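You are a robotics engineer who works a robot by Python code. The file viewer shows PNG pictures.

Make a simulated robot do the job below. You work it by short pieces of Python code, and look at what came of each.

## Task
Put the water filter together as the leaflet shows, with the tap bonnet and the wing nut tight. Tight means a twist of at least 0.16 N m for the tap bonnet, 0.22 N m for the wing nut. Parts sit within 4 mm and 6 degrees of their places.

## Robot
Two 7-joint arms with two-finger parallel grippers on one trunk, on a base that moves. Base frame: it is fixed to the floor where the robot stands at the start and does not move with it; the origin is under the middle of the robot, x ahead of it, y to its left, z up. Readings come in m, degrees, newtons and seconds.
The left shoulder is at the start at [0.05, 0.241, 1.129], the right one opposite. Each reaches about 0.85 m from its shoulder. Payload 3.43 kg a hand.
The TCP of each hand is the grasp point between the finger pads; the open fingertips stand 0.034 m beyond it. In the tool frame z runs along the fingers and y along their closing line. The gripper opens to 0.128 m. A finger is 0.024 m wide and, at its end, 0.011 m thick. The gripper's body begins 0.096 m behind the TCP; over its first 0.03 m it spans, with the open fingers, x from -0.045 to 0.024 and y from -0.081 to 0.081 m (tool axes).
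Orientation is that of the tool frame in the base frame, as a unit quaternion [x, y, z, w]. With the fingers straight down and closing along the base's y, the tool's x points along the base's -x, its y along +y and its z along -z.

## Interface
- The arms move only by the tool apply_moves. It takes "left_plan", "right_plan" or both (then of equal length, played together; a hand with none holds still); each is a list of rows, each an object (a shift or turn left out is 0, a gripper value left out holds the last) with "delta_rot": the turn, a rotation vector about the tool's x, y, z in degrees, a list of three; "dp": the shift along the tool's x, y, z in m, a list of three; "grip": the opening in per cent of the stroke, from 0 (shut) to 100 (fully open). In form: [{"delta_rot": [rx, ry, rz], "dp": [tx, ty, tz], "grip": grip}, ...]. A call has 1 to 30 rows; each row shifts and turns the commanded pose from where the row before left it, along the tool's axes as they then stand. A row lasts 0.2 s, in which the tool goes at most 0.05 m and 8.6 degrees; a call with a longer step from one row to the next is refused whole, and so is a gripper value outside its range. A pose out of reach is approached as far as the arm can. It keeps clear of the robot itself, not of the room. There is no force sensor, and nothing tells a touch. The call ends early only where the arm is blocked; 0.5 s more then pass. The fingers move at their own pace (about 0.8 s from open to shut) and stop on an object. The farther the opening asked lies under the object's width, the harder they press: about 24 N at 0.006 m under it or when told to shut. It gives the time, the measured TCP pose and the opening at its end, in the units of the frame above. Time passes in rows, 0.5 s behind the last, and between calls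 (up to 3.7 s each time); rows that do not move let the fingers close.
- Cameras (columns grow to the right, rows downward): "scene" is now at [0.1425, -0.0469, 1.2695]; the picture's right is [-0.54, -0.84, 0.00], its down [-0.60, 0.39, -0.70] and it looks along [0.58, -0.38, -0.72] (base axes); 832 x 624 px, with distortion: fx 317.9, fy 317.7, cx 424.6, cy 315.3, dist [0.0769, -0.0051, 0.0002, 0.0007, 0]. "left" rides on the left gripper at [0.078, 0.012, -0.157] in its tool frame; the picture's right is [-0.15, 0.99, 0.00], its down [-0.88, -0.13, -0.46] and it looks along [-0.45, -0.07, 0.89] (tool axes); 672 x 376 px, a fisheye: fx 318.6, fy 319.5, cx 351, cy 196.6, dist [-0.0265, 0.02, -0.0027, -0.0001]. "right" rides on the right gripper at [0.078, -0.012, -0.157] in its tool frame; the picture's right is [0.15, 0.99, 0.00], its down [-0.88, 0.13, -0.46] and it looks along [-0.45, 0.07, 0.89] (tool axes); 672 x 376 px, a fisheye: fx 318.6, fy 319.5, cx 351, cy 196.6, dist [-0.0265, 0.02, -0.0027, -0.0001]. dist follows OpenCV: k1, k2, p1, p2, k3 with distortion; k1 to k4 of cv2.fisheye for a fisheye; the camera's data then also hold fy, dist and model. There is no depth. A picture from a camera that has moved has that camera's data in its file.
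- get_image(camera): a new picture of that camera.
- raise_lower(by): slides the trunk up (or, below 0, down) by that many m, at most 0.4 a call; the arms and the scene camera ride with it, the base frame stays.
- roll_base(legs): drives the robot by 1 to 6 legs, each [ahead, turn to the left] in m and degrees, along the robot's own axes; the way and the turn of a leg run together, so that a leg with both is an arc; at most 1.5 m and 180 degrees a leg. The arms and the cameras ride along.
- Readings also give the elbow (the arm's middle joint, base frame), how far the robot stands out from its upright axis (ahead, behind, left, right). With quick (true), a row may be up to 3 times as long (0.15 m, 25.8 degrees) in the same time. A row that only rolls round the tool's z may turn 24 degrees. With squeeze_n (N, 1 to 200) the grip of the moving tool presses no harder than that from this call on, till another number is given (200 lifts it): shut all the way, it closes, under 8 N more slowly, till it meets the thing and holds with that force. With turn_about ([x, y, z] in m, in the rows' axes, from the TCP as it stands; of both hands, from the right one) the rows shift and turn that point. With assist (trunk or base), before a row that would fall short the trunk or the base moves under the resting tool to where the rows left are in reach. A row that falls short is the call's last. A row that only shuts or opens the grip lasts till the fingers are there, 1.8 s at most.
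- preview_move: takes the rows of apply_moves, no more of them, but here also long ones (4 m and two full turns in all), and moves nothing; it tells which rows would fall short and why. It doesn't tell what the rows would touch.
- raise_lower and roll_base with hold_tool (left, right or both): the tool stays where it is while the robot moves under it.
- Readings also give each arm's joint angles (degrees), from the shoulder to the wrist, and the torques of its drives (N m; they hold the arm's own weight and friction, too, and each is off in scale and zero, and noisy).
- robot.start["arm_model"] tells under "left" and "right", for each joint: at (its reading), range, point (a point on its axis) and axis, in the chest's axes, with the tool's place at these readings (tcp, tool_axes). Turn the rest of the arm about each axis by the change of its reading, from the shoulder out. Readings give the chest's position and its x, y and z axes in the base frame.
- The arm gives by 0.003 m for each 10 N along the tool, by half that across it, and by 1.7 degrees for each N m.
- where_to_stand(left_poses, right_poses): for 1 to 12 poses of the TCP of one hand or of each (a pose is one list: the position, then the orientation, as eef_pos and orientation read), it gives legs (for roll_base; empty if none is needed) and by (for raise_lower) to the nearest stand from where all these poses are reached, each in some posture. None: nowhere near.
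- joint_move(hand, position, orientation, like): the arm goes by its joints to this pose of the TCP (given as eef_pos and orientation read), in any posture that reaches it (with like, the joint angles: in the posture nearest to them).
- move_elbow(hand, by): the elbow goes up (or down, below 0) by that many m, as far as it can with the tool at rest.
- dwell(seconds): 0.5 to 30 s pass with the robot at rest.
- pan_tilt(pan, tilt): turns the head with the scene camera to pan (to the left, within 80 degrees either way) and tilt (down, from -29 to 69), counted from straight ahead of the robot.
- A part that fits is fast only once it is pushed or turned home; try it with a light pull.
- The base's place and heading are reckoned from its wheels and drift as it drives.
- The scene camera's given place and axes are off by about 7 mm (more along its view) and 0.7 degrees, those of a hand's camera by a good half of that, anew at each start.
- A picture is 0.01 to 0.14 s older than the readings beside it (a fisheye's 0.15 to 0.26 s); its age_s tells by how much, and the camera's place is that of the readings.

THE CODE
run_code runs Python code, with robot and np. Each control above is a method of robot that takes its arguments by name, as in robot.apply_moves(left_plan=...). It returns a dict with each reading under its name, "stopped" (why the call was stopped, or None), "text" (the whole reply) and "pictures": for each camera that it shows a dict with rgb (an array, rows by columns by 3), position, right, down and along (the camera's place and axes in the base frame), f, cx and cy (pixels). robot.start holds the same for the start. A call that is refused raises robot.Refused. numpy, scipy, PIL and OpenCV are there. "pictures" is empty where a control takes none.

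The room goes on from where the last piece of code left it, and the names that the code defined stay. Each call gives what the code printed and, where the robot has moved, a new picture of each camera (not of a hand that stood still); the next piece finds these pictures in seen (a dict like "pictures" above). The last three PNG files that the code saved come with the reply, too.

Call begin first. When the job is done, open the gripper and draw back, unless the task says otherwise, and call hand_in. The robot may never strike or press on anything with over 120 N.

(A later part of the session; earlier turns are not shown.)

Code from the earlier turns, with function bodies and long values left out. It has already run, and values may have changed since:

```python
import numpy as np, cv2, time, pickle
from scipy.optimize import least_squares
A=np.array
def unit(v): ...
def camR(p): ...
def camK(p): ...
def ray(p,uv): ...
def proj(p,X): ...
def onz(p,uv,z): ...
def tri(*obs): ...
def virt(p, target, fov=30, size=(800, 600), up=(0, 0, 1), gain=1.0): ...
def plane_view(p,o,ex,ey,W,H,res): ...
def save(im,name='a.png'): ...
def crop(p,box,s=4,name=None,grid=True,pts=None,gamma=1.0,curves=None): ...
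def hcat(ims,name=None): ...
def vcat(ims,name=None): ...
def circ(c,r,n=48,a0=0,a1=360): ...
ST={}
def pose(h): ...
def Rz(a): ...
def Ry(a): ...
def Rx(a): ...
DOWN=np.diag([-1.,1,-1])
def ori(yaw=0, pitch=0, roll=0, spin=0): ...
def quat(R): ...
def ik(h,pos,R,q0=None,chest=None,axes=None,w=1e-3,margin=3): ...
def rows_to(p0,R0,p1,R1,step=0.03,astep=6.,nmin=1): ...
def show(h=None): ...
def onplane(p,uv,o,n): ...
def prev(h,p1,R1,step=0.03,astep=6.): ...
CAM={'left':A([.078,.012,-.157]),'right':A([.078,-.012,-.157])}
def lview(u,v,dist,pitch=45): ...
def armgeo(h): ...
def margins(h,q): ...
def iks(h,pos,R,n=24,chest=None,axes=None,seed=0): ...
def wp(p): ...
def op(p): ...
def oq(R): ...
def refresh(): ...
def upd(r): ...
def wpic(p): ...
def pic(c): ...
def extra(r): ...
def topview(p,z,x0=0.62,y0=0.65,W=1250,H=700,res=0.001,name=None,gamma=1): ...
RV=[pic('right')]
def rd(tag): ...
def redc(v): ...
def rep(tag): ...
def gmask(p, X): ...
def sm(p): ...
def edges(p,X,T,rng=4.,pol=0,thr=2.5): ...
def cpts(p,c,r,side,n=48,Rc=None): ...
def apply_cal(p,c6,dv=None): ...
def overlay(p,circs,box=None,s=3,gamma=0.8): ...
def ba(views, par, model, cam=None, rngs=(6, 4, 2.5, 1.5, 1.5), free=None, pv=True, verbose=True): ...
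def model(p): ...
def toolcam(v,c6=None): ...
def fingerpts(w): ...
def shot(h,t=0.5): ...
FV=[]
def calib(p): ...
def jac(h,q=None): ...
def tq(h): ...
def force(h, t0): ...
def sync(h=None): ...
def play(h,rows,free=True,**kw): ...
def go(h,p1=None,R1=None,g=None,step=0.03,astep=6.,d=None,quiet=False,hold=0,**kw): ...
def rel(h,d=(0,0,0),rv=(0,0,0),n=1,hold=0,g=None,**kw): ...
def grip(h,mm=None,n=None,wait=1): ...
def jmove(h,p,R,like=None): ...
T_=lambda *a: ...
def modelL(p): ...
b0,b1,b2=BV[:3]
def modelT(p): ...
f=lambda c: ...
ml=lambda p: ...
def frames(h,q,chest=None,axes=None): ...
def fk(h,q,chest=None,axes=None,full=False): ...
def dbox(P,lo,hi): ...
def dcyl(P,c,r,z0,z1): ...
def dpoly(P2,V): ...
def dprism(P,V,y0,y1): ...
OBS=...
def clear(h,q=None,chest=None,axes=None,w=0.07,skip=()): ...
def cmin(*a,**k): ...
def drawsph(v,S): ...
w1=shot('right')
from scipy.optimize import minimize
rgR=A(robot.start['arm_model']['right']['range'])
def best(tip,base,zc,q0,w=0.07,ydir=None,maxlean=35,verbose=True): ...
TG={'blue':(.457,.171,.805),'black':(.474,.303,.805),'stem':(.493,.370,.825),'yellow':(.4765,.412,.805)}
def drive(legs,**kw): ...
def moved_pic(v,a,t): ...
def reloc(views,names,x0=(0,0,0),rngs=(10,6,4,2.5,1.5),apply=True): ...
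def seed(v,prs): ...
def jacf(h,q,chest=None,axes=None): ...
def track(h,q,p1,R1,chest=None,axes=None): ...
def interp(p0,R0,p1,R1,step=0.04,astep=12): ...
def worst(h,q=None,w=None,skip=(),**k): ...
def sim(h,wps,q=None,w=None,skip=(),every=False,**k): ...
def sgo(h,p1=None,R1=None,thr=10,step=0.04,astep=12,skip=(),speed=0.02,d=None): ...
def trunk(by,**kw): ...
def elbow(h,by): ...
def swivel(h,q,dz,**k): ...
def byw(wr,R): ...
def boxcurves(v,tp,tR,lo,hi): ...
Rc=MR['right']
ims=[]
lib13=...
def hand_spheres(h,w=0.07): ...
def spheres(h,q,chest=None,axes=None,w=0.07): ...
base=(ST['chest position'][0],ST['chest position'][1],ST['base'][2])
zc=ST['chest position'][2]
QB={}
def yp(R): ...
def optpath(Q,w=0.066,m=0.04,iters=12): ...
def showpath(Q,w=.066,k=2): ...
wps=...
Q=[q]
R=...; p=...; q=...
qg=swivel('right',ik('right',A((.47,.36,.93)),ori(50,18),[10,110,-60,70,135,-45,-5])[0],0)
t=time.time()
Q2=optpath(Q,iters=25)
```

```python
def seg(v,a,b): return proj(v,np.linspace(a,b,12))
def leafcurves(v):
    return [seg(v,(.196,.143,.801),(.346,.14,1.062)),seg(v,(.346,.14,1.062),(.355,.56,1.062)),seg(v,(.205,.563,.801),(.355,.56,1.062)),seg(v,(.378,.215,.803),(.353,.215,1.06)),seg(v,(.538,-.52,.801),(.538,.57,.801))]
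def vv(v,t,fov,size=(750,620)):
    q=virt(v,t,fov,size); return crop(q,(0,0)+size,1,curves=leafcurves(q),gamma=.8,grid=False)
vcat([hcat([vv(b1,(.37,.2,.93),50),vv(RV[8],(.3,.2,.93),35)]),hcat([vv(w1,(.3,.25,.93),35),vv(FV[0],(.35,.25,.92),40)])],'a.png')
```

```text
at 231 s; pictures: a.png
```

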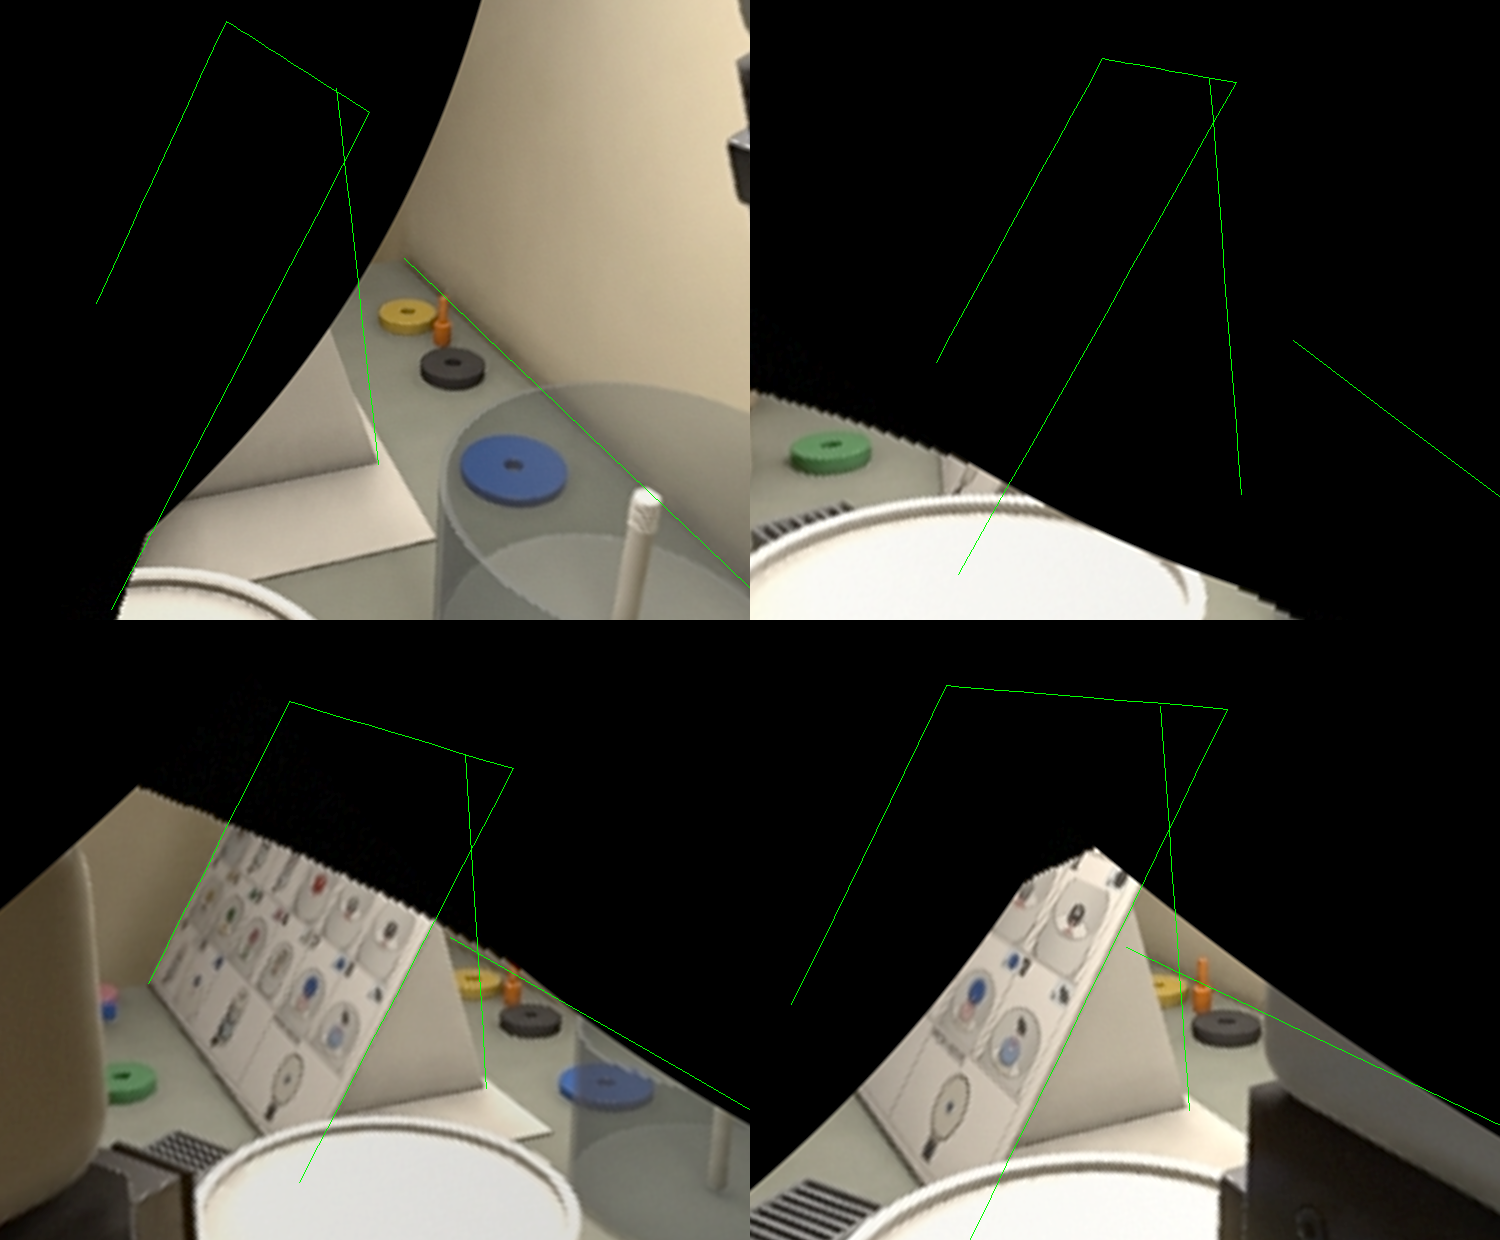

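```python
OBS['prop']=lambda P:dprism(P,[(.2,.8),(.38,.8),(.313,.995)],.212,.50)
grip('right',66)
sgo('right',(0.13,0.47,1.00),ori(73,18)); g1=shot('right')
sgo('right',(0.19,0.48,1.06),ori(45,44)); g2=shot('right')
sgo('right',(0.22,0.52,1.08),ori(65,48)); g3=shot('right')
s6=pic('scene')
vcat([hcat([crop(g,(0,0,672,376),1,curves=leafcurves(g),gamma=.7) for g in(g2,g3)]),crop(s6,(450,330,832,624),3,curves=leafcurves(s6),gamma=.7)],'a.png')
```

```text
right width 0.0662
right at [0.1295 0.4715 1.0012] min (67, 'leaf', 6) end (75, 'leaf', 6) q [ 52  93 -36 124  88 -90  47] el [0.25 0.14 1.15]
right at [0.1901 0.4781 1.0606] min (79, 'leaf', 6) end (82, 'leaf', 6) q [ 55  97 -36 134  62 -94  79] el [0.25 0.12 1.17]
right at [0.22   0.5192 1.0788] min (69, 'leaf', 53) end (69, 'leaf', 53) q [ 57 108 -44 125  70 -64  53] el [0.24 0.08 1.2 ]
at 241 s; pictures: scene, right, a.png
```

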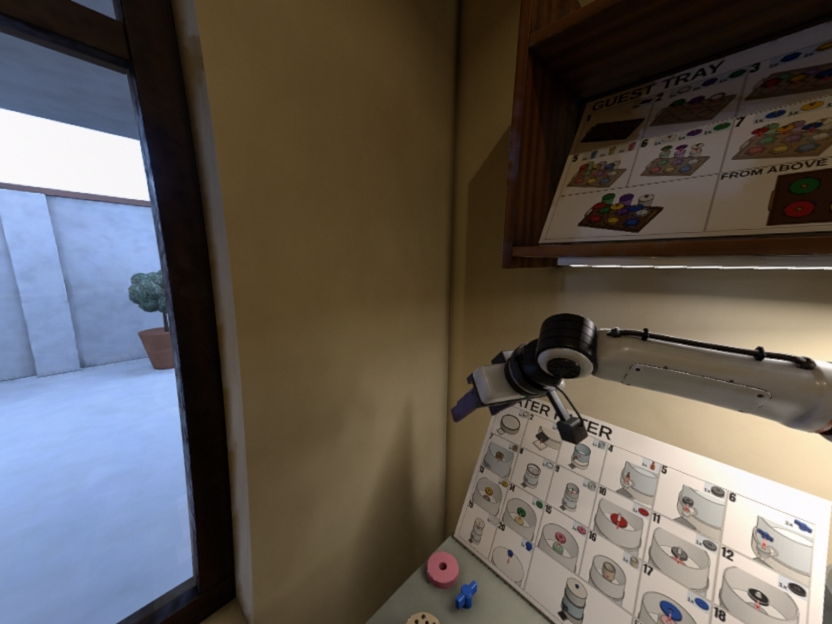

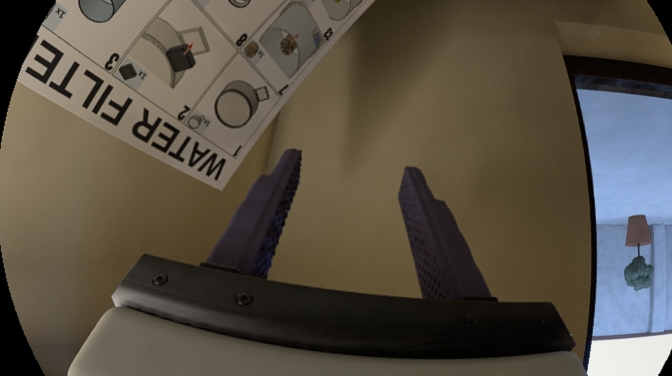

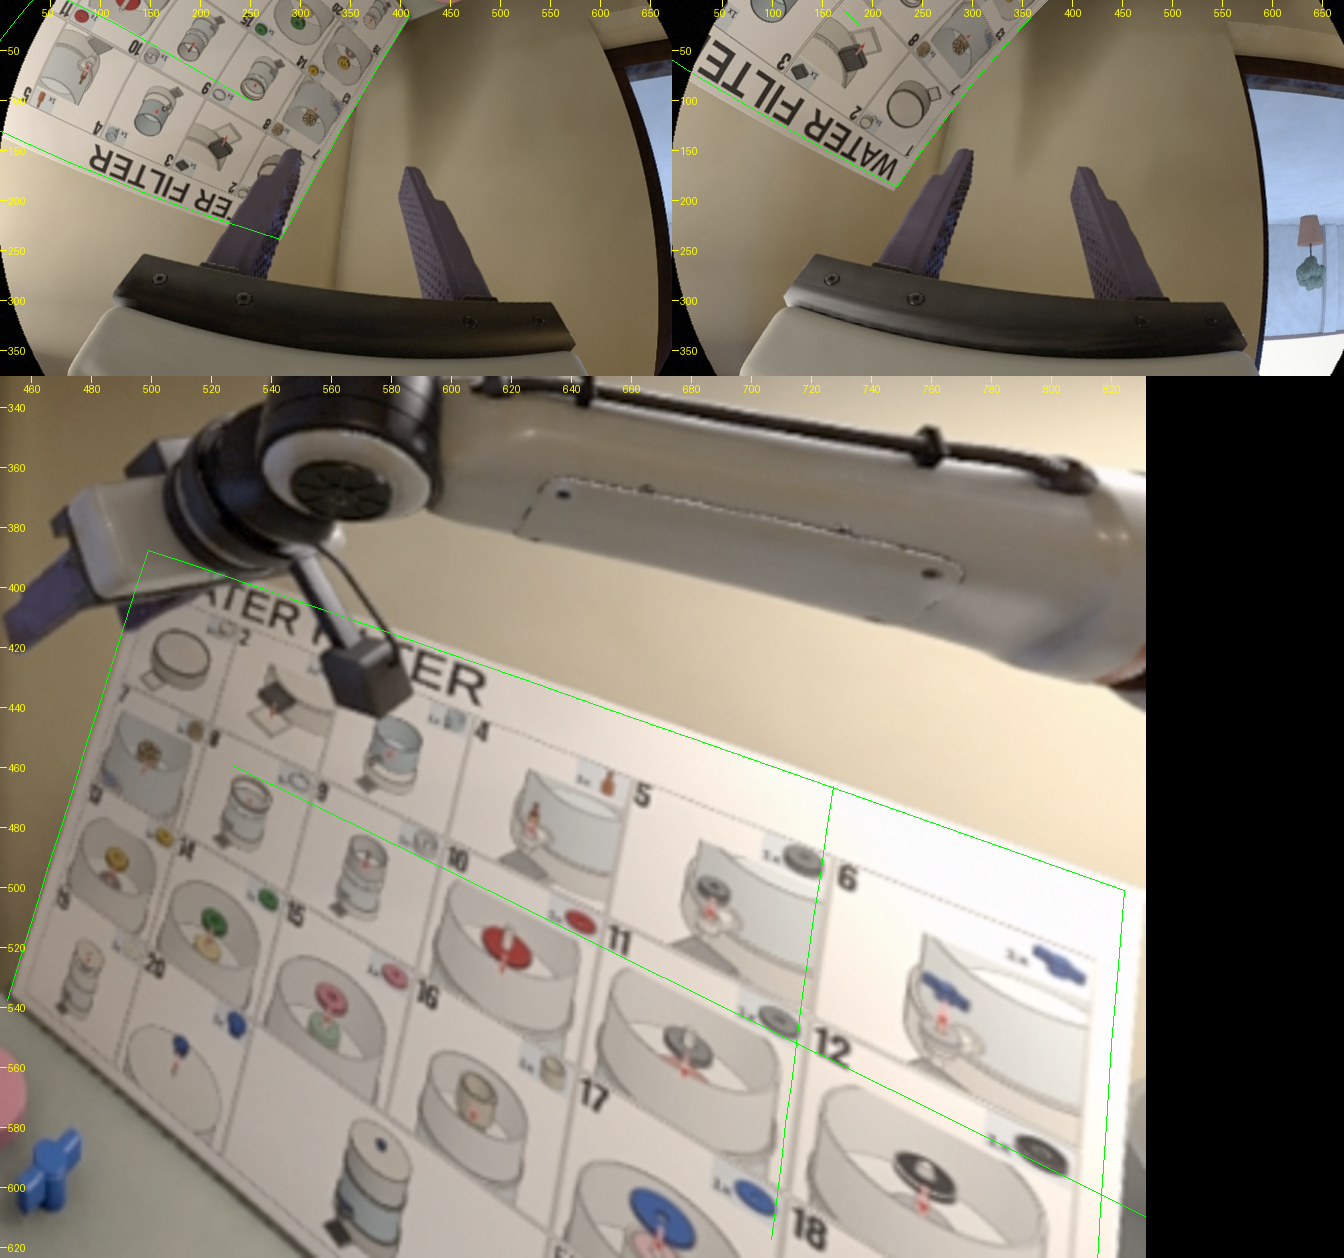

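```python
OBS['leaf']=lambda P:dprism(P,[(.196,.8),(.203,.8),(.353,1.063),(.346,1.067)],.136,.565)
W_=[((0.30,0.52,1.135),ori(64,65)),((0.39,0.515,1.155),ori(65,71)),((0.43,0.52,1.11),ori(62,56)),((0.457,0.47,1.02),ori(58,38)),((0.47,0.38,0.94),ori(52,20))]
sim('right',W_)
sgo('right',*W_[0],thr=20); sgo('right',*W_[1],thr=20)
sim('right',W_[2:])
```

```text
sim [0.3   0.52  1.135] min (41, 'leaf', 53) end (47, 'leaf', 53) err 0 [ 63. 117. -54. 120.  60. -42.  53.] el [0.22 0.03 1.21]
sim [0.39  0.515 1.155] min (42, 'shelf', 9) end (43, 'shelf', 9) err 0 [ 61. 119. -59. 104.  72. -25.  34.] el [0.22 0.02 1.22]
sim [0.43 0.52 1.11] min (37, 'shelf', 9) end (37, 'shelf', 9) err 0 [ 53. 111. -50.  90.  88. -41.  17.] el [0.23 0.07 1.21]
sim [0.457 0.47  1.02 ] min (19, 'leaf', 39) end (19, 'leaf', 39) err 0 [ 50. 108. -54.  81.  96. -52.  10.] el [0.24 0.08 1.2 ]
sim [0.47 0.38 0.94] min (9, 'leaf', 39) end (20, 'wall', 53) err 0 [ 47. 109. -63.  73. 105. -61.   4.] el [0.24 0.08 1.21]
right at [0.2997 0.5212 1.136 ] min (43, 'leaf', 53) end (48, 'leaf', 53) q [ 64 116 -55 120  60 -43  52] el [0.22 0.03 1.21]
right at [0.3892 0.515  1.1544] min (44, 'shelf', 9) end (44, 'shelf', 9) q [ 62 119 -60 105  72 -25  34] el [0.22 0.02 1.22]
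sim [0.43 0.52 1.11] min (37, 'shelf', 9) end (37, 'shelf', 9) err 0 [ 53. 111. -50.  90.  88. -40.  18.] el [0.23 0.07 1.21]
sim [0.457 0.47  1.02 ] min (19, 'leaf', 39) end (19, 'leaf', 39) err 0 [ 50. 108. -54.  81.  96. -52.  10.] el [0.24 0.08 1.21]
sim [0.47 0.38 0.94] min (9, 'leaf', 39) end (20, 'wall', 53) err 0 [ 47. 109. -63.  74. 105. -60.   4.] el [0.24 0.08 1.21]
at 246 s; pictures: scene, right
```

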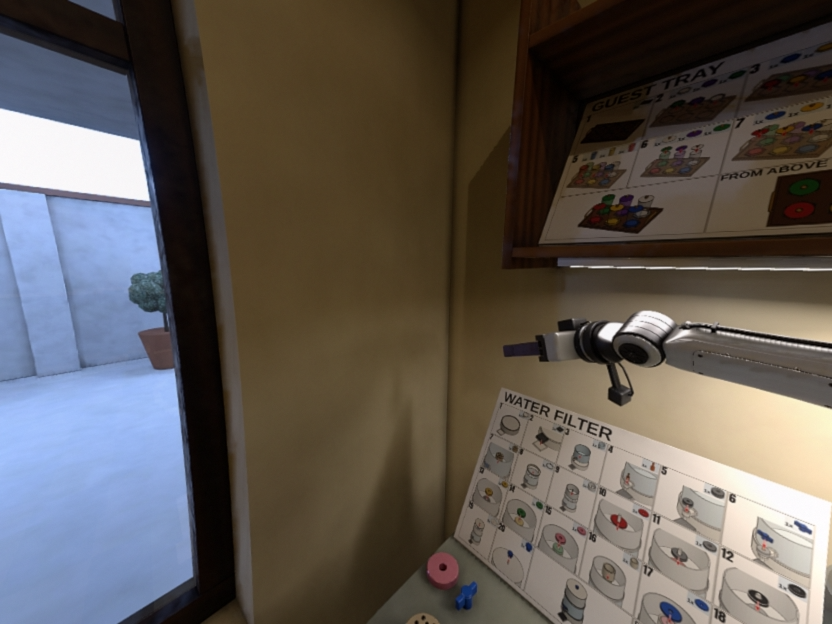

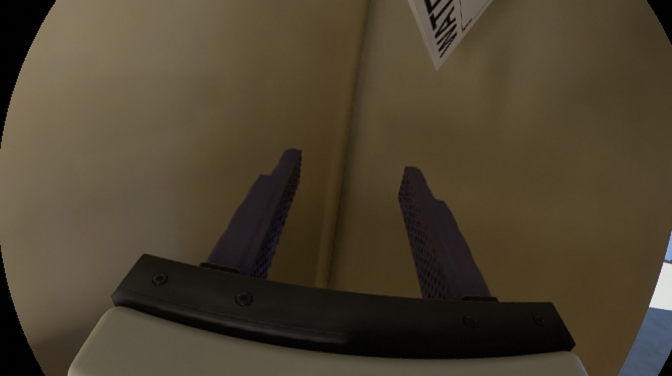

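```python
def dense(wps,q=None,step=0.02,astep=5):
    q=A(ST['right_joint angles'] if q is None else q); p,R=fk('right',q); Q=[q]
    for p1,R1 in wps:
        for a,b in interp(p,R,A(p1),R1,step,astep): q,e=track('right',q,a,b); Q.append(q)
        p,R=A(p1),R1
    return A(Q)
def bestpose(z,y,q0,w=.066):
    def f(x):
        R=Rz(x[1])@Ry(-x[2])@DOWN@Rz(x[3]); q,e=track('right',q0,A([x[0]/200,y,z]),R)
        c=clear('right',q,w=w); d=np.concatenate([c[k] for k in('wall','shelf','leaf','prop')]); return np.log(np.exp(-d/0.002).sum())*2+e*1000+0.002*(x[3]**2)
    yw,pt,_=yp(fk('right',q0)[1])
    s_=minimize(f,[fk('right',q0)[0][0]*200,yw,pt,0],method='Nelder-Mead',options=dict(maxfev=250,initial_simplex=A([fk('right',q0)[0][0]*200,yw,pt,0])+np.vstack([np.zeros(4),np.diag([2,8,-6,8])])))
    x=s_.x; R=Rz(x[1])@Ry(-x[2])@DOWN@Rz(x[3]); q,e=track('right',q0,A([x[0]/200,y,z]),R); print(z,y,'x %.3f yaw %.0f pitch %.0f spin %.0f'%(x[0]/200,*x[1:]),worst('right',q,w=w),q.round(0)); return q
Qd=dense(W_[2:])
for z,y in((1.1,.51),(1.06,.48),(1.02,.45),(.98,.42),(.94,.39),(.90,.37)):
    q0=Qd[np.argmin([abs(fk('right',q)[0][2]-z) for q in Qd])]; bestpose(z,y,q0)
```

```text
1.1 0.51 x 0.444 yaw -2 pitch 58 spin -0 (60, 'shelf', 9) [  56.   68.  -27.   81.    9. -106.   67.]
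1.06 0.48 x 0.449 yaw 75 pitch 47 spin 69 (57, 'leaf', 47) [ 58. 110. -59.  78. 115. -48.  48.]
1.02 0.45 x 0.456 yaw 44 pitch 27 spin 36 (50, 'shelf', 9) [ 44. 103. -41.  77.  87. -71.  61.]
0.98 0.42 x 0.447 yaw 31 pitch 8 spin 29 (48, 'leaf', 47) [ 43.  86. -23.  59.  73. -99.  56.]
0.94 0.39 x 0.445 yaw 28 pitch -2 spin -3 (33, 'leaf', 47) [  47.   85.  -32.   49.   78. -101.   19.]
0.9 0.37 x 0.454 yaw 72 pitch 26 spin 22 (33, 'wall', 17) [ 56. 112. -81.  78. 120. -47.  -4.]
at 246 s; pictures: none, as the robot has not moved
```

```python
def ori3(y,p,s_): return Rz(y)@Ry(-p)@DOWN@Rz(s_)
def optpath2(Q,w=0.066,m=0.045,iters=12,sw=0.2):
    Q=A(Q,float); N=len(Q); ch=A(ST['chest position']); ax=A(ST['chest axes']).T
    Z=[fk('right',q)[0][2] for q in Q]
    def pen(q,i):
        c=clear('right',q,ch,ax,w); d=np.min([c[k] for k in('wall','shelf','leaf','prop','clear')],0)
        return np.r_[np.maximum(m-d,0)**2*12000,np.maximum(14-np.minimum(q-rgR[:,0],rgR[:,1]-q),0)*0.5,(frames('right',q,ch,ax)[0][2]-Z[i])*400]
    for it in range(iters):
        Hm=np.zeros((N*7,N*7)); g=np.zeros(N*7)
        for i in range(N):
            r=pen(Q[i],i); J=np.stack([(pen(Q[i]+0.2*e,i)-r)/0.2 for e in np.eye(7)],1); Hm[i*7:i*7+7,i*7:i*7+7]+=J.T@J; g[i*7:i*7+7]+=J.T@r
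        D=np.kron(np.diff(np.eye(N),1,0),np.eye(7))*sw; D2=np.kron(np.diff(np.eye(N),2,0),np.eye(7))*sw*2.5
        L=D.T@D+D2.T@D2; Hm+=L+0.05*np.eye(N*7); g+=L@Q.ravel()
        dx=-np.linalg.solve(Hm[7:-7,7:-7],g[7:-7]); dx*=min(1,3/np.abs(dx).max()); Q[1:-1]+=dx.reshape(-1,7)
    return Q
Qd=dense([((.43,.5,1.1),ori3(62,56,15)),((.45,.45,1.02),ori3(55,30,25)),((.452,.41,.96),ori3(55,18,20)),((.46,.37,.90),ori3(58,20,10)),((.472,.36,.875),ori(50,18))],step=.025,astep=10)
Q3=optpath2(Qd,iters=30); showpath(Q3,k=1)
DESC=[fk('right',q) for q in Q3[1:]]
sim('right',DESC[1::2])
```

```text
[0.39  0.515 1.154] (65, 71, 0) wr [0.3  0.31 1.23] el [0.22 0.02 1.22] [ 62. 119. -60. 105.  72. -25.  34.] (44, 'shelf', 9)
[0.41  0.511 1.136] (61, 66, 4) wr [0.31 0.32 1.23] el [0.22 0.03 1.21] [ 62. 117. -59. 101.  77. -31.  33.] (43, 'shelf', 9)
[0.425 0.504 1.118] (56, 60, 7) wr [0.32 0.33 1.23] el [0.23 0.04 1.21] [ 62. 115. -58.  97.  81. -37.  33.] (42, 'shelf', 9)
[0.437 0.493 1.1  ] (52, 54, 10) wr [0.34 0.33 1.24] el [0.23 0.05 1.2 ] [ 61. 113. -57.  93.  85. -43.  32.] (41, 'shelf', 9)
[0.445 0.479 1.08 ] (47, 47, 12) wr [0.35 0.33 1.24] el [0.23 0.06 1.2 ] [ 61. 111. -56.  89.  89. -50.  31.] (40, 'shelf', 9)
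[0.45  0.458 1.06 ] (43, 39, 13) wr [0.37 0.33 1.24] el [0.23 0.06 1.2 ] [ 60. 110. -55.  85.  93. -57.  30.] (41, 'shelf', 9)
[0.454 0.431 1.04 ] (38, 31, 13) wr [0.39 0.32 1.24] el [0.24 0.07 1.2 ] [ 59. 110. -55.  80.  96. -64.  29.] (42, 'wall', 53)
[0.457 0.398 1.02 ] (34, 23, 11) wr [0.41 0.31 1.23] el [0.24 0.07 1.2 ] [ 57. 110. -56.  76.  99. -71.  28.] (43, 'wall', 53)
[0.455 0.362 1.   ] (31, 14, 9) wr [0.42 0.3  1.23] el [0.24 0.07 1.2 ] [ 56. 110. -57.  72. 102. -77.  25.] (44, 'wall', 17)
[0.451 0.329 0.98 ] (29, 7, 6) wr [0.44 0.3  1.21] el [0.24 0.07 1.2 ] [ 54. 109. -59.  69. 104. -83.  22.] (41, 'wall', 17)
[0.444 0.301 0.96 ] (30, 0, 3) wr [0.45 0.29 1.2 ] el [0.24 0.08 1.2 ] [ 52. 109. -61.  66. 106. -87.  18.] (37, 'leaf', 39)
[0.438 0.285 0.94 ] (35, -4, 1) wr [0.46 0.29 1.18] el [0.24 0.08 1.2 ] [ 50. 108. -64.  64. 107. -88.  13.] (34, 'wall', 9)
[0.436 0.289 0.921] (42, -5, 2) wr [0.46 0.3  1.16] el [0.24 0.09 1.2 ] [ 50. 106. -66.  64. 109. -86.   6.] (31, 'leaf', 47)
[0.441 0.319 0.899] (49, 1, 3) wr [0.45 0.31 1.14] el [0.24 0.09 1.19] [ 50. 105. -68.  66. 109. -78.   0.] (25, 'leaf', 47)
[0.447 0.357 0.884] (53, 10, 3) wr [0.43 0.32 1.12] el [0.24 0.1  1.19] [ 50. 105. -71.  70. 109. -65.   0.] (30, 'leaf', 47)
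[0.472 0.36  0.875] (50, 18, 0) wr [0.43 0.3  1.1 ] el [0.24 0.09 1.2 ] [ 48. 107. -75.  73. 107. -52.   4.] (20, 'wall', 53)
sim [0.425 0.504 1.118] min (42, 'shelf', 9) end (42, 'shelf', 9) err 0 [ 58. 115. -56.  97.  82. -35.  33.] el [0.23 0.04 1.22]
sim [0.445 0.479 1.08 ] min (40, 'shelf', 9) end (40, 'shelf', 9) err 0 [ 56. 113. -54.  89.  91. -48.  31.] el [0.23 0.06 1.21]
sim [0.454 0.431 1.04 ] min (40, 'shelf', 9) end (42, 'wall', 53) err 0 [ 53. 111. -53.  80.  99. -62.  29.] el [0.23 0.07 1.21]
sim [0.455 0.362 1.   ] min (43, 'wall', 53) end (44, 'wall', 17) err 0 [ 50. 111. -55.  72. 105. -75.  25.] el [0.23 0.07 1.21]
sim [0.444 0.301 0.96 ] min (37, 'leaf', 39) end (37, 'leaf', 39) err 0 [ 48. 110. -60.  66. 109. -85.  18.] el [0.24 0.08 1.21]
sim [0.436 0.289 0.921] min (31, 'leaf', 47) end (31, 'leaf', 47) err 0 [ 47. 107. -65.  64. 110. -85.   6.] el [0.24 0.09 1.2 ]
sim [0.447 0.357 0.884] min (19, 'leaf', 47) end (30, 'leaf', 47) err 0 [ 50. 105. -71.  70. 109. -65.   0.] el [0.24 0.1  1.19]
at 246 s; pictures: none, as the robot has not moved
```

```python
HV=[]
for i,(p,R) in enumerate(DESC[:-1]):
    if i in(0,2,4,6): continue
    sgo('right',p,R,thr=15,step=0.05,speed=0.015)
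    if i in(8,10,12,13): HV.append(shot('right'))
hcat([crop(v,(200,0,520,290),2,gamma=.8) for v in HV[::3]],'a.png')
```

```text
right at [0.4261 0.5039 1.12  ] min (41, 'shelf', 9) end (41, 'shelf', 9) q [ 58 115 -56  96  82 -35  33] el [0.22 0.04 1.21]
right at [0.4461 0.4789 1.079 ] min (39, 'shelf', 9) end (42, 'shelf', 9) q [ 56 112 -54  88  92 -47  31] el [0.23 0.05 1.21]
right at [0.4545 0.4303 1.0378] min (41, 'wall', 53) end (41, 'wall', 53) q [ 54 111 -53  80  99 -61  28] el [0.23 0.07 1.21]
right at [0.4551 0.3636 0.9992] min (44, 'wall', 17) end (44, 'wall', 17) q [ 50 110 -55  72 105 -76  25] el [0.24 0.07 1.21]
right at [0.4518 0.3308 0.9792] min (41, 'wall', 17) end (41, 'wall', 17) q [ 49 110 -57  68 107 -81  22] el [0.24 0.08 1.21]
right at [0.4428 0.3006 0.9616] min (35, 'leaf', 39) end (35, 'leaf', 39) q [ 48 110 -60  66 108 -85  18] el [0.24 0.08 1.21]
right at [0.4393 0.2851 0.9398] min (33, 'wall', 9) end (33, 'wall', 9) q [ 47 108 -62  64 109 -87  12] el [0.24 0.08 1.2 ]
right at [0.4369 0.2877 0.922 ] min (30, 'wall', 18) end (30, 'wall', 18) q [ 48 106 -65  63 110 -86   5] el [0.24 0.09 1.2 ]
right at [0.4407 0.3176 0.9009] min (26, 'leaf', 47) end (26, 'leaf', 47) q [ 49 105 -68  65 110 -78   0] el [0.24 0.09 1.19]
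right at [0.4465 0.3578 0.8855] min (28, 'leaf', 47) end (28, 'leaf', 47) q [ 50 105 -70  70 108 -66   1] el [0.24 0.09 1.19]
at 261 s; pictures: scene, right, a.png
```

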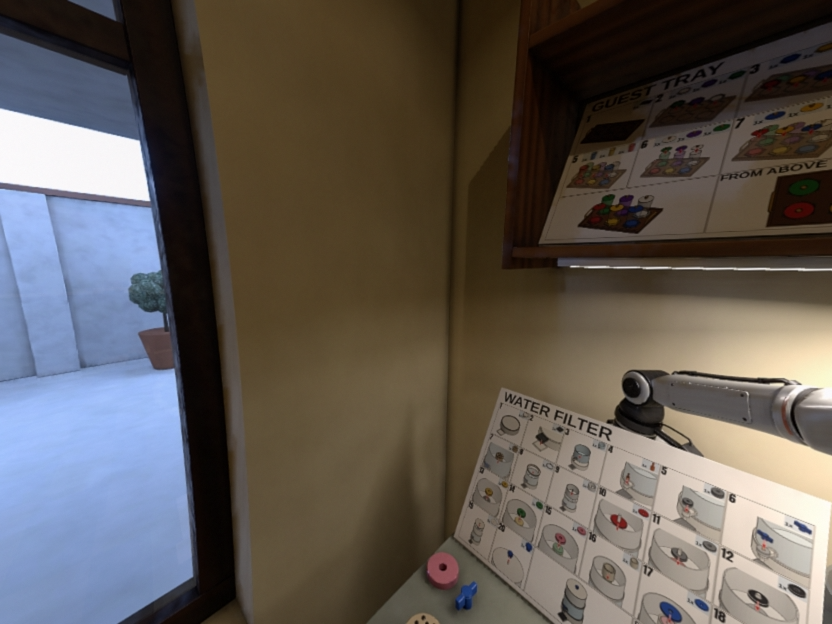

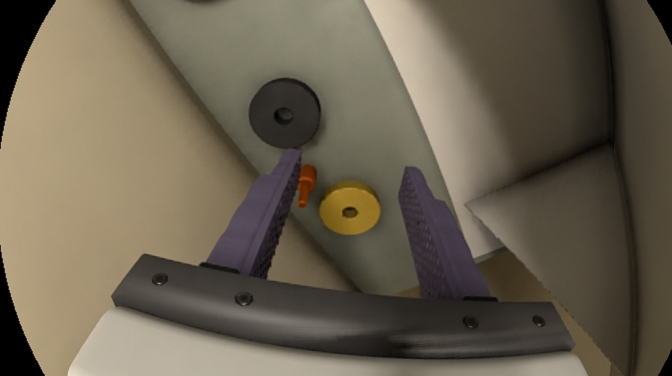

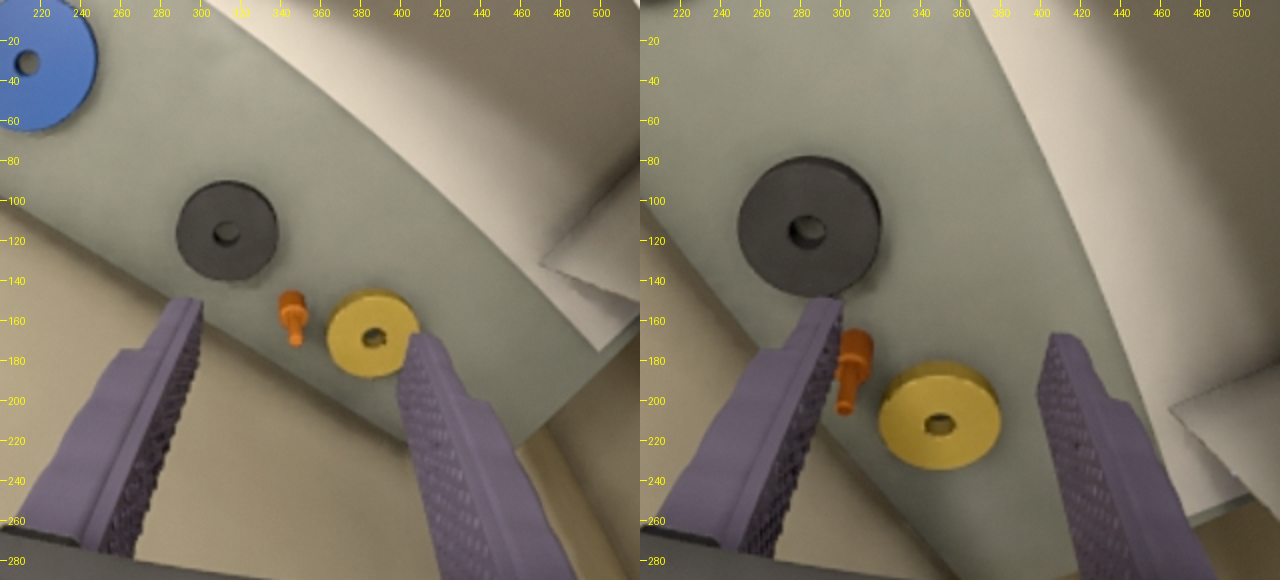

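```python
h0,h3=HV[0],HV[3]
k=tri((h0,(313,116)),(h3,(283.5,115))); y=tri((h0,(386.5,168.5)),(h3,(350,211.5))); print(k,y, onz(h0,(213,31),.808))
pH=dict(kx=k[0][0],ky=k[0][1],kz=.812,kr=.0265,h=.0065,yx=y[0][0],yy=y[0][1],yz=.812,bx=onz(h0,(213,31),.808)[0],by=onz(h0,(213,31),.808)[1],bz=.808,br=.036)
def mH(p): return [((p['kx'],p['ky'],p['kz']),p['kr'],'far2'),((p['kx'],p['ky'],p['kz']),p['h'],'near'),((p['yx'],p['yy'],p['yz']),p['kr'],'far2'),((p['yx'],p['yy'],p['yz']),p['h'],'near'),((p['bx'],p['by'],p['bz']),p['br'],'far2'),((p['bx'],p['by'],p['bz']),p['h'],'near')]
pH,_,vs=ba(HV,pH,mH,rngs=(3,2,1.5))
print('wall',onz(h3,(160,42),.801),onz(h3,(250,165),.801),onz(h3,(345,275),.801))
print('prop2',onz(h3,(465,204),.803))
ims=[]
for v in vs:
    c=proj(v,(.493,.37,.82)); ims.append(crop(v,(c[0]-20,c[1]-30,c[0]+20,c[1]+30),9,gamma=.8))
hcat(ims,'a.png')
```

```text
(array([0.4781, 0.3153, 0.8156]), [0.3, 0.4]) (array([0.4807, 0.4197, 0.8129]), [0.3, 0.3]) [0.4614 0.1783 0.808 ]
kx=477.8(1.1) ky=315.1(0.8) kz=818.7(3.1) kr=26.3(0.4) h=7.3(0.2) yx=480.8(1.1) yy=419.4(2.0) yz=814.8(2.9) bx=462.1(1.5) by=177.7(1.3) bz=806.0(5.8) br=36.2(0.8)
resid {0: (64, 0.14), 1: (35, 0.34), 2: (34, 0.19), 3: (35, 0.14), 4: (72, 0.15), 5: (34, 0.17)}
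view noise [0.16 0.38 0.19] [0.01 0.   0.01]
wall [0.5335 0.2112 0.801 ] [0.536  0.3419 0.801 ] [0.5355 0.5086 0.801 ]
prop2 [0.3849 0.4733 0.803 ]
at 261 s; pictures: a.png
```

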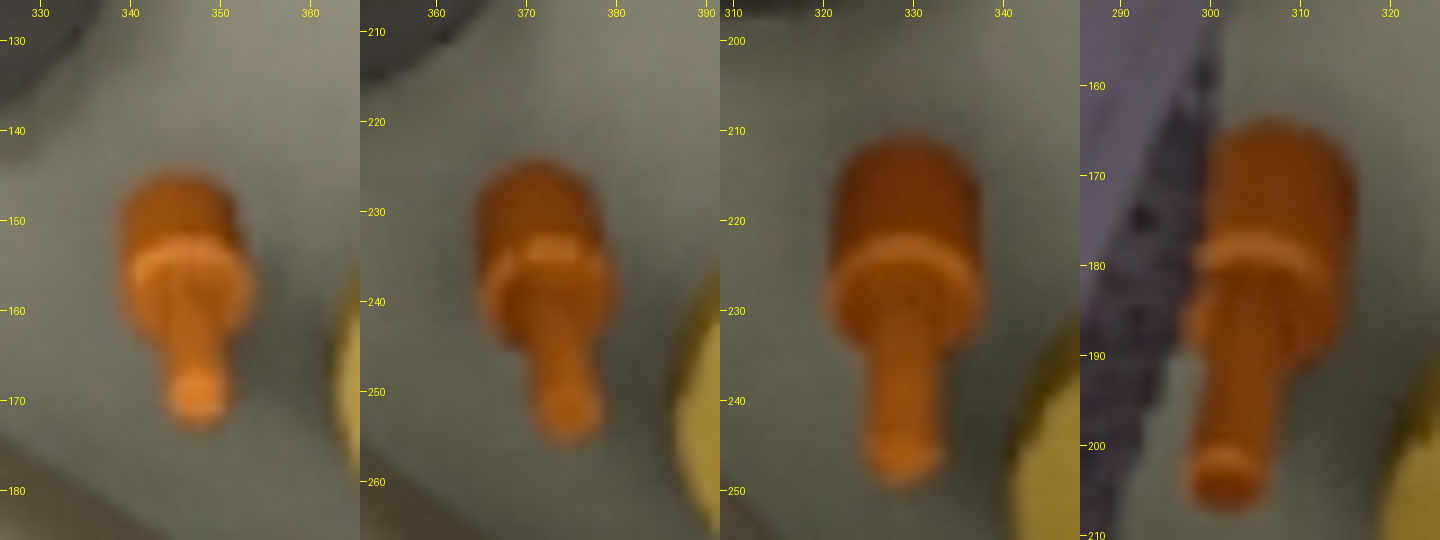

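```python
tops=[(347.3,169.8),(374.8,252),(328.8,245.3),(302,203.5)]; shs=[(346.2,158.5),(372,239.3),(329.2,228.5),(305.5,184.3)]; bots=[(345.3,150.8),(371.3,230.5),(329.3,217.5),(307.8,171.3)]
f=lambda x:np.concatenate([proj(v,(x[0],x[1],z))-A(uv) for z,L in((x[2],tops),(x[3],shs),(.802,bots)) for v,uv in zip(vs,L)])
s_=least_squares(f,[.495,.375,.85,.82]); print(s_.x,s_.fun.round(1)); STEM=s_.x
pH.update(kz=.813,yz=.813,bz=.809); pH,_,_=ba(HV,pH,mH,rngs=(2,1.5),free=['kx','ky','yx','yy','bx','by','kr','br','h'])
OBS['wall']=lambda P:0.536-P[:,0]
OBS['prop']=lambda P:np.minimum(dprism(P,[(.2,.8),(.38,.8),(.313,.995)],.212,.232),dprism(P,[(.2,.8),(.38,.8),(.313,.995)],.465,.49))
for yw,pt in((30,12),(40,15),(50,22),(50,28),(40,22)):
    R=ori(yw,pt); p=A([STEM[0],STEM[1],.836])-R[:,2]*.022
    q,e=track('right',ST['right_joint angles'],p,R); print(yw,pt,cmin('right',q,w=.022),q.round(0))
```

```text
[0.4948 0.3717 0.8454 0.8208] [ 0.5  0.  -0.3  0.4 -0.5  0.   0.2 -0.2  0.3 -0.   0.4  0.1 -0.4  0.2  0.1 -0.3  0.3 -0.1 -0.3  0.  -0.2 -0.1  0.1 -0.1]
kx=479.7(0.4) ky=316.6(0.4) yx=481.2(0.4) yy=420.4(0.5) bx=461.6(0.4) by=178.3(0.4) kr=26.9(0.2) br=35.8(0.2) h=7.3(0.2)
resid {0: (68, 0.13), 1: (38, 0.66), 2: (36, 0.35), 3: (35, 0.27), 4: (71, 0.14), 5: (34, 0.11)}
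view noise [0.2  0.43 0.27] [0.01 0.   0.  ]
30 12 {'wall': (12, 17), 'leaf': (18, 12)} [ 47.  96. -67.  59. 100. -64.  23.]
40 15 {'wall': (7, 17), 'leaf': (18, 12)} [ 48.  99. -72.  63. 104. -58.  13.]
50 22 {'wall': (8, 17), 'leaf': (14, 11)} [ 50. 105. -80.  70. 109. -45.   2.]
50 28 {'wall': (16, 17), 'leaf': (3, 11), 'prop': (50, 47)} [ 51. 109. -84.  77. 109. -34.   4.]
40 22 {'wall': (18, 53), 'leaf': (10, 11), 'prop': (54, 47)} [ 47. 105. -77.  73. 102. -45.  19.]
at 261 s; pictures: none, as the robot has not moved
```

```python
elbow('right',0.04)
Rs=ori(35,18); pg=A([STEM[0],STEM[1],.837])-Rs[:,2]*.022
grip('right',26)
sgo('right',(0.468,0.36,0.892),ori(45,14),thr=12,speed=0.01)
sgo('right',pg+[0,0,.032],Rs,thr=10,speed=0.01)
v=shot('right')
def axis_pts(xy,zs): return A([[xy[0],xy[1],z] for z in zs])
c=proj(v,(STEM[0],STEM[1],.83)); crop(v,(c[0]-50,c[1]-50,c[0]+50,c[1]+50),8,'a.png',pts=proj(v,axis_pts(STEM,(.802,STEM[3],STEM[2]))),gamma=.8); print(cmin('right',w=.026))
```

```text
elbow [0.2386 0.1128 1.2224] None [] [ 23 109 -57  70 123 -58  -3] (27, 'leaf', 47)
right width 0.026
right at [0.4681 0.3593 0.8899] min (24, 'wall', 17) end (24, 'wall', 17) q [ 22 110 -57  71 120 -53   6] el [0.24 0.11 1.23]
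right at [0.4906 0.3668 0.8885] min (16, 'wall', 17) end (16, 'wall', 17) q [ 18 108 -54  68 116 -49  18] el [0.24 0.13 1.22]
{'wall': (16, 17), 'shelf': (56, 8), 'leaf': (31, 47)}
at 266 s; pictures: scene, right, a.png
```

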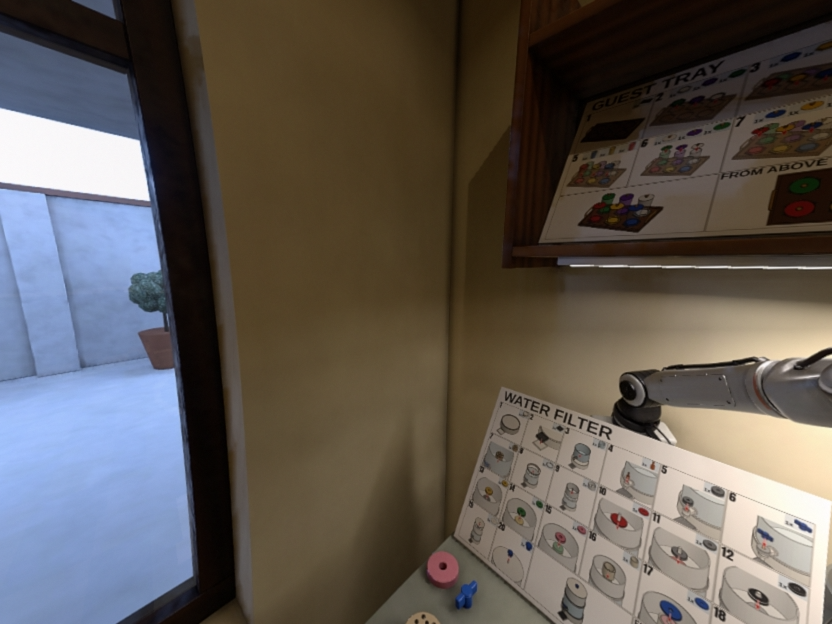

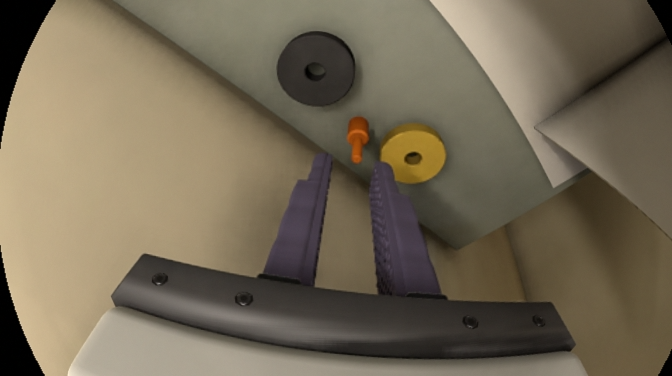

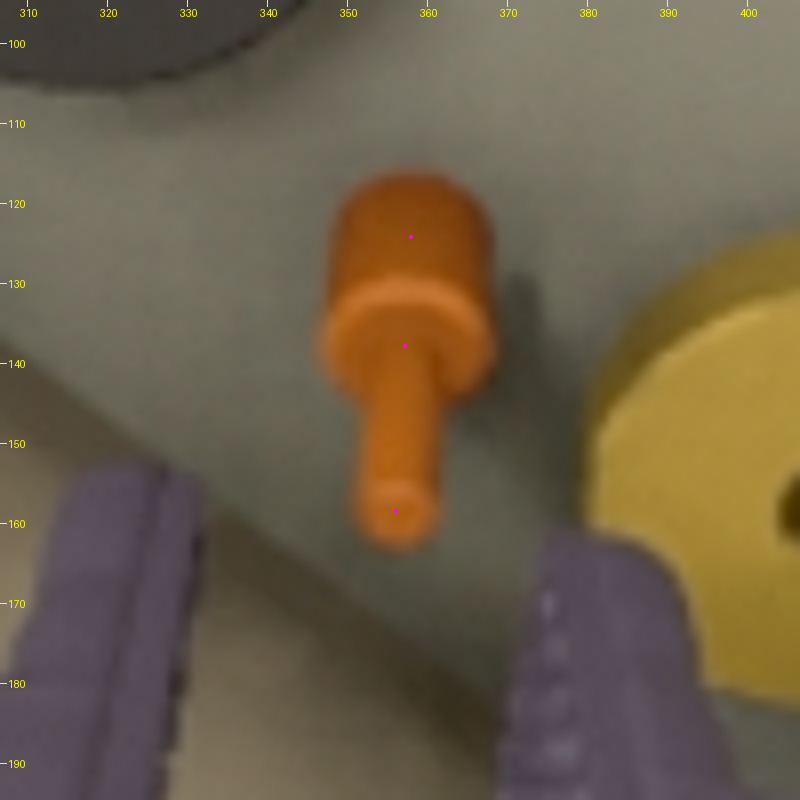

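```python
def intool(v,X): return (A(X)-v['tcp'][0])@v['tcp'][1]
X=onz(v,(356.3,158.7),STEM[2]); print(intool(v,X)*1000)
want=Rs.T@(A([STEM[0],STEM[1],STEM[2]])-pg); print(want*1000)
d=Rs@(intool(v,X)-want); print(d*1000)
sgo('right',d=d,thr=8,speed=0.008)
v=shot('right')
c=proj(v,(STEM[0],STEM[1],.83)); tc=toolcam(v)
crop(v,(c[0]-50,c[1]-50,c[0]+50,c[1]+50),8,'a.png',pts=proj(v,axis_pts(STEM,(.802,STEM[3],STEM[2]))),curves=[proj(tc,np.linspace(want,want+Rs.T@[0,0,-.044],5))],gamma=.8); print(cmin('right',w=.026))
```

```text
[ 7.1707  2.3654 42.4915]
[-2.5864 -0.     14.04  ]
[ -1.756    1.658  -30.0742]
right at [0.4885 0.3692 0.8602] min (18, 'wall', 17) end (18, 'wall', 17) q [ 18 105 -55  68 114 -46  19] el [0.24 0.13 1.21]
{'wall': (18, 17), 'leaf': (25, 10)}
at 268 s; pictures: scene, right, a.png
```

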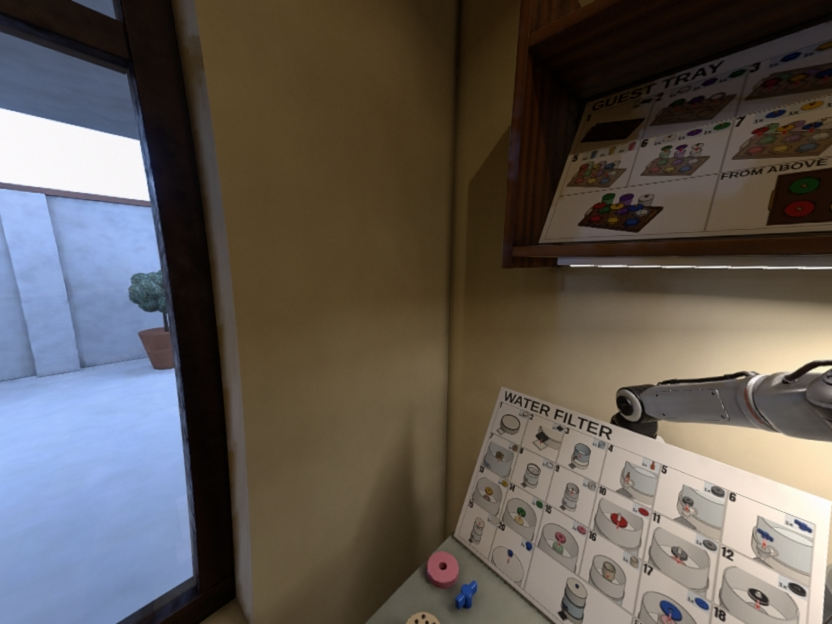

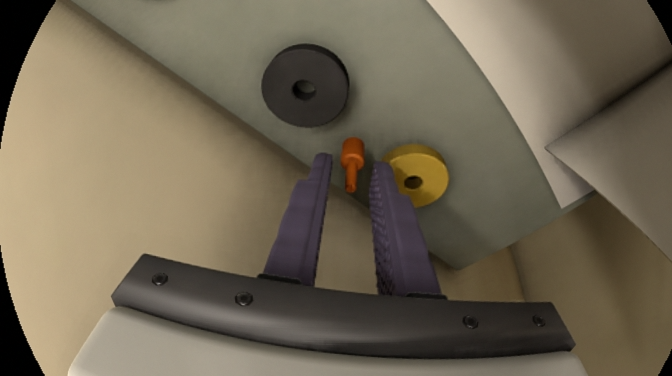

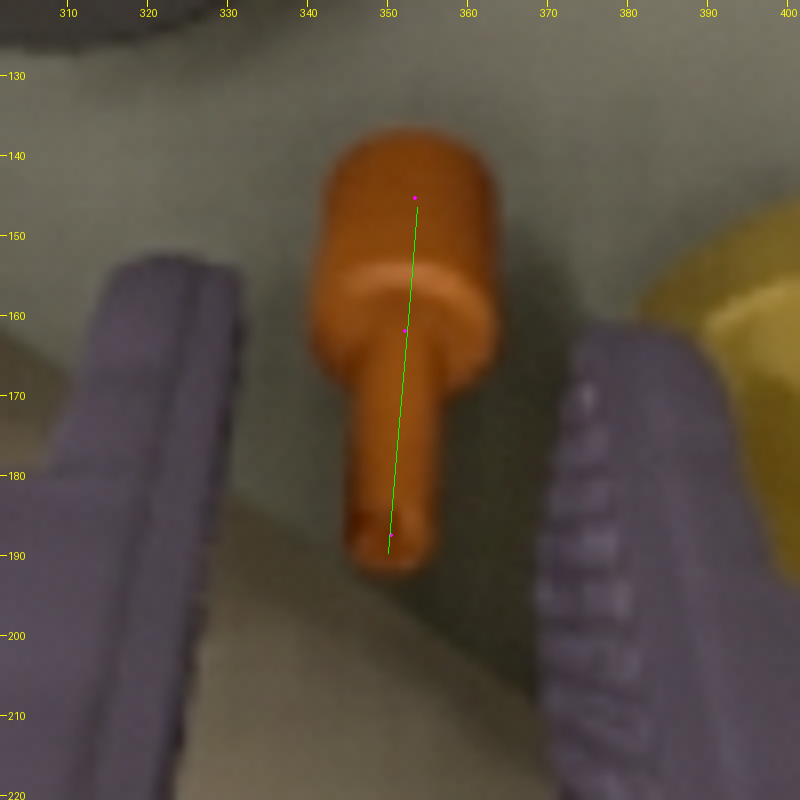

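```python
grip('right',11); grip('right',0,n=15,wait=2)
v1=shot('right'); PICK=(v1['tcp'],pose('right'))
sgo('right',d=(-.004,0,.03),thr=8,speed=0.01); v2=shot('right')
hcat([crop(v,(310,120,400,220),6,gamma=.8) for v in(v1,v2)],'a.png'); print(ST['right_width'])
```

```text
right width 0.0113
right width 0.0059
right at [0.485  0.3691 0.8891] min (22, 'wall', 17) end (22, 'wall', 17) q [ 16 109 -53  70 116 -48  19] el [0.24 0.12 1.23]
0.0059
at 273 s; pictures: scene, right, a.png
```

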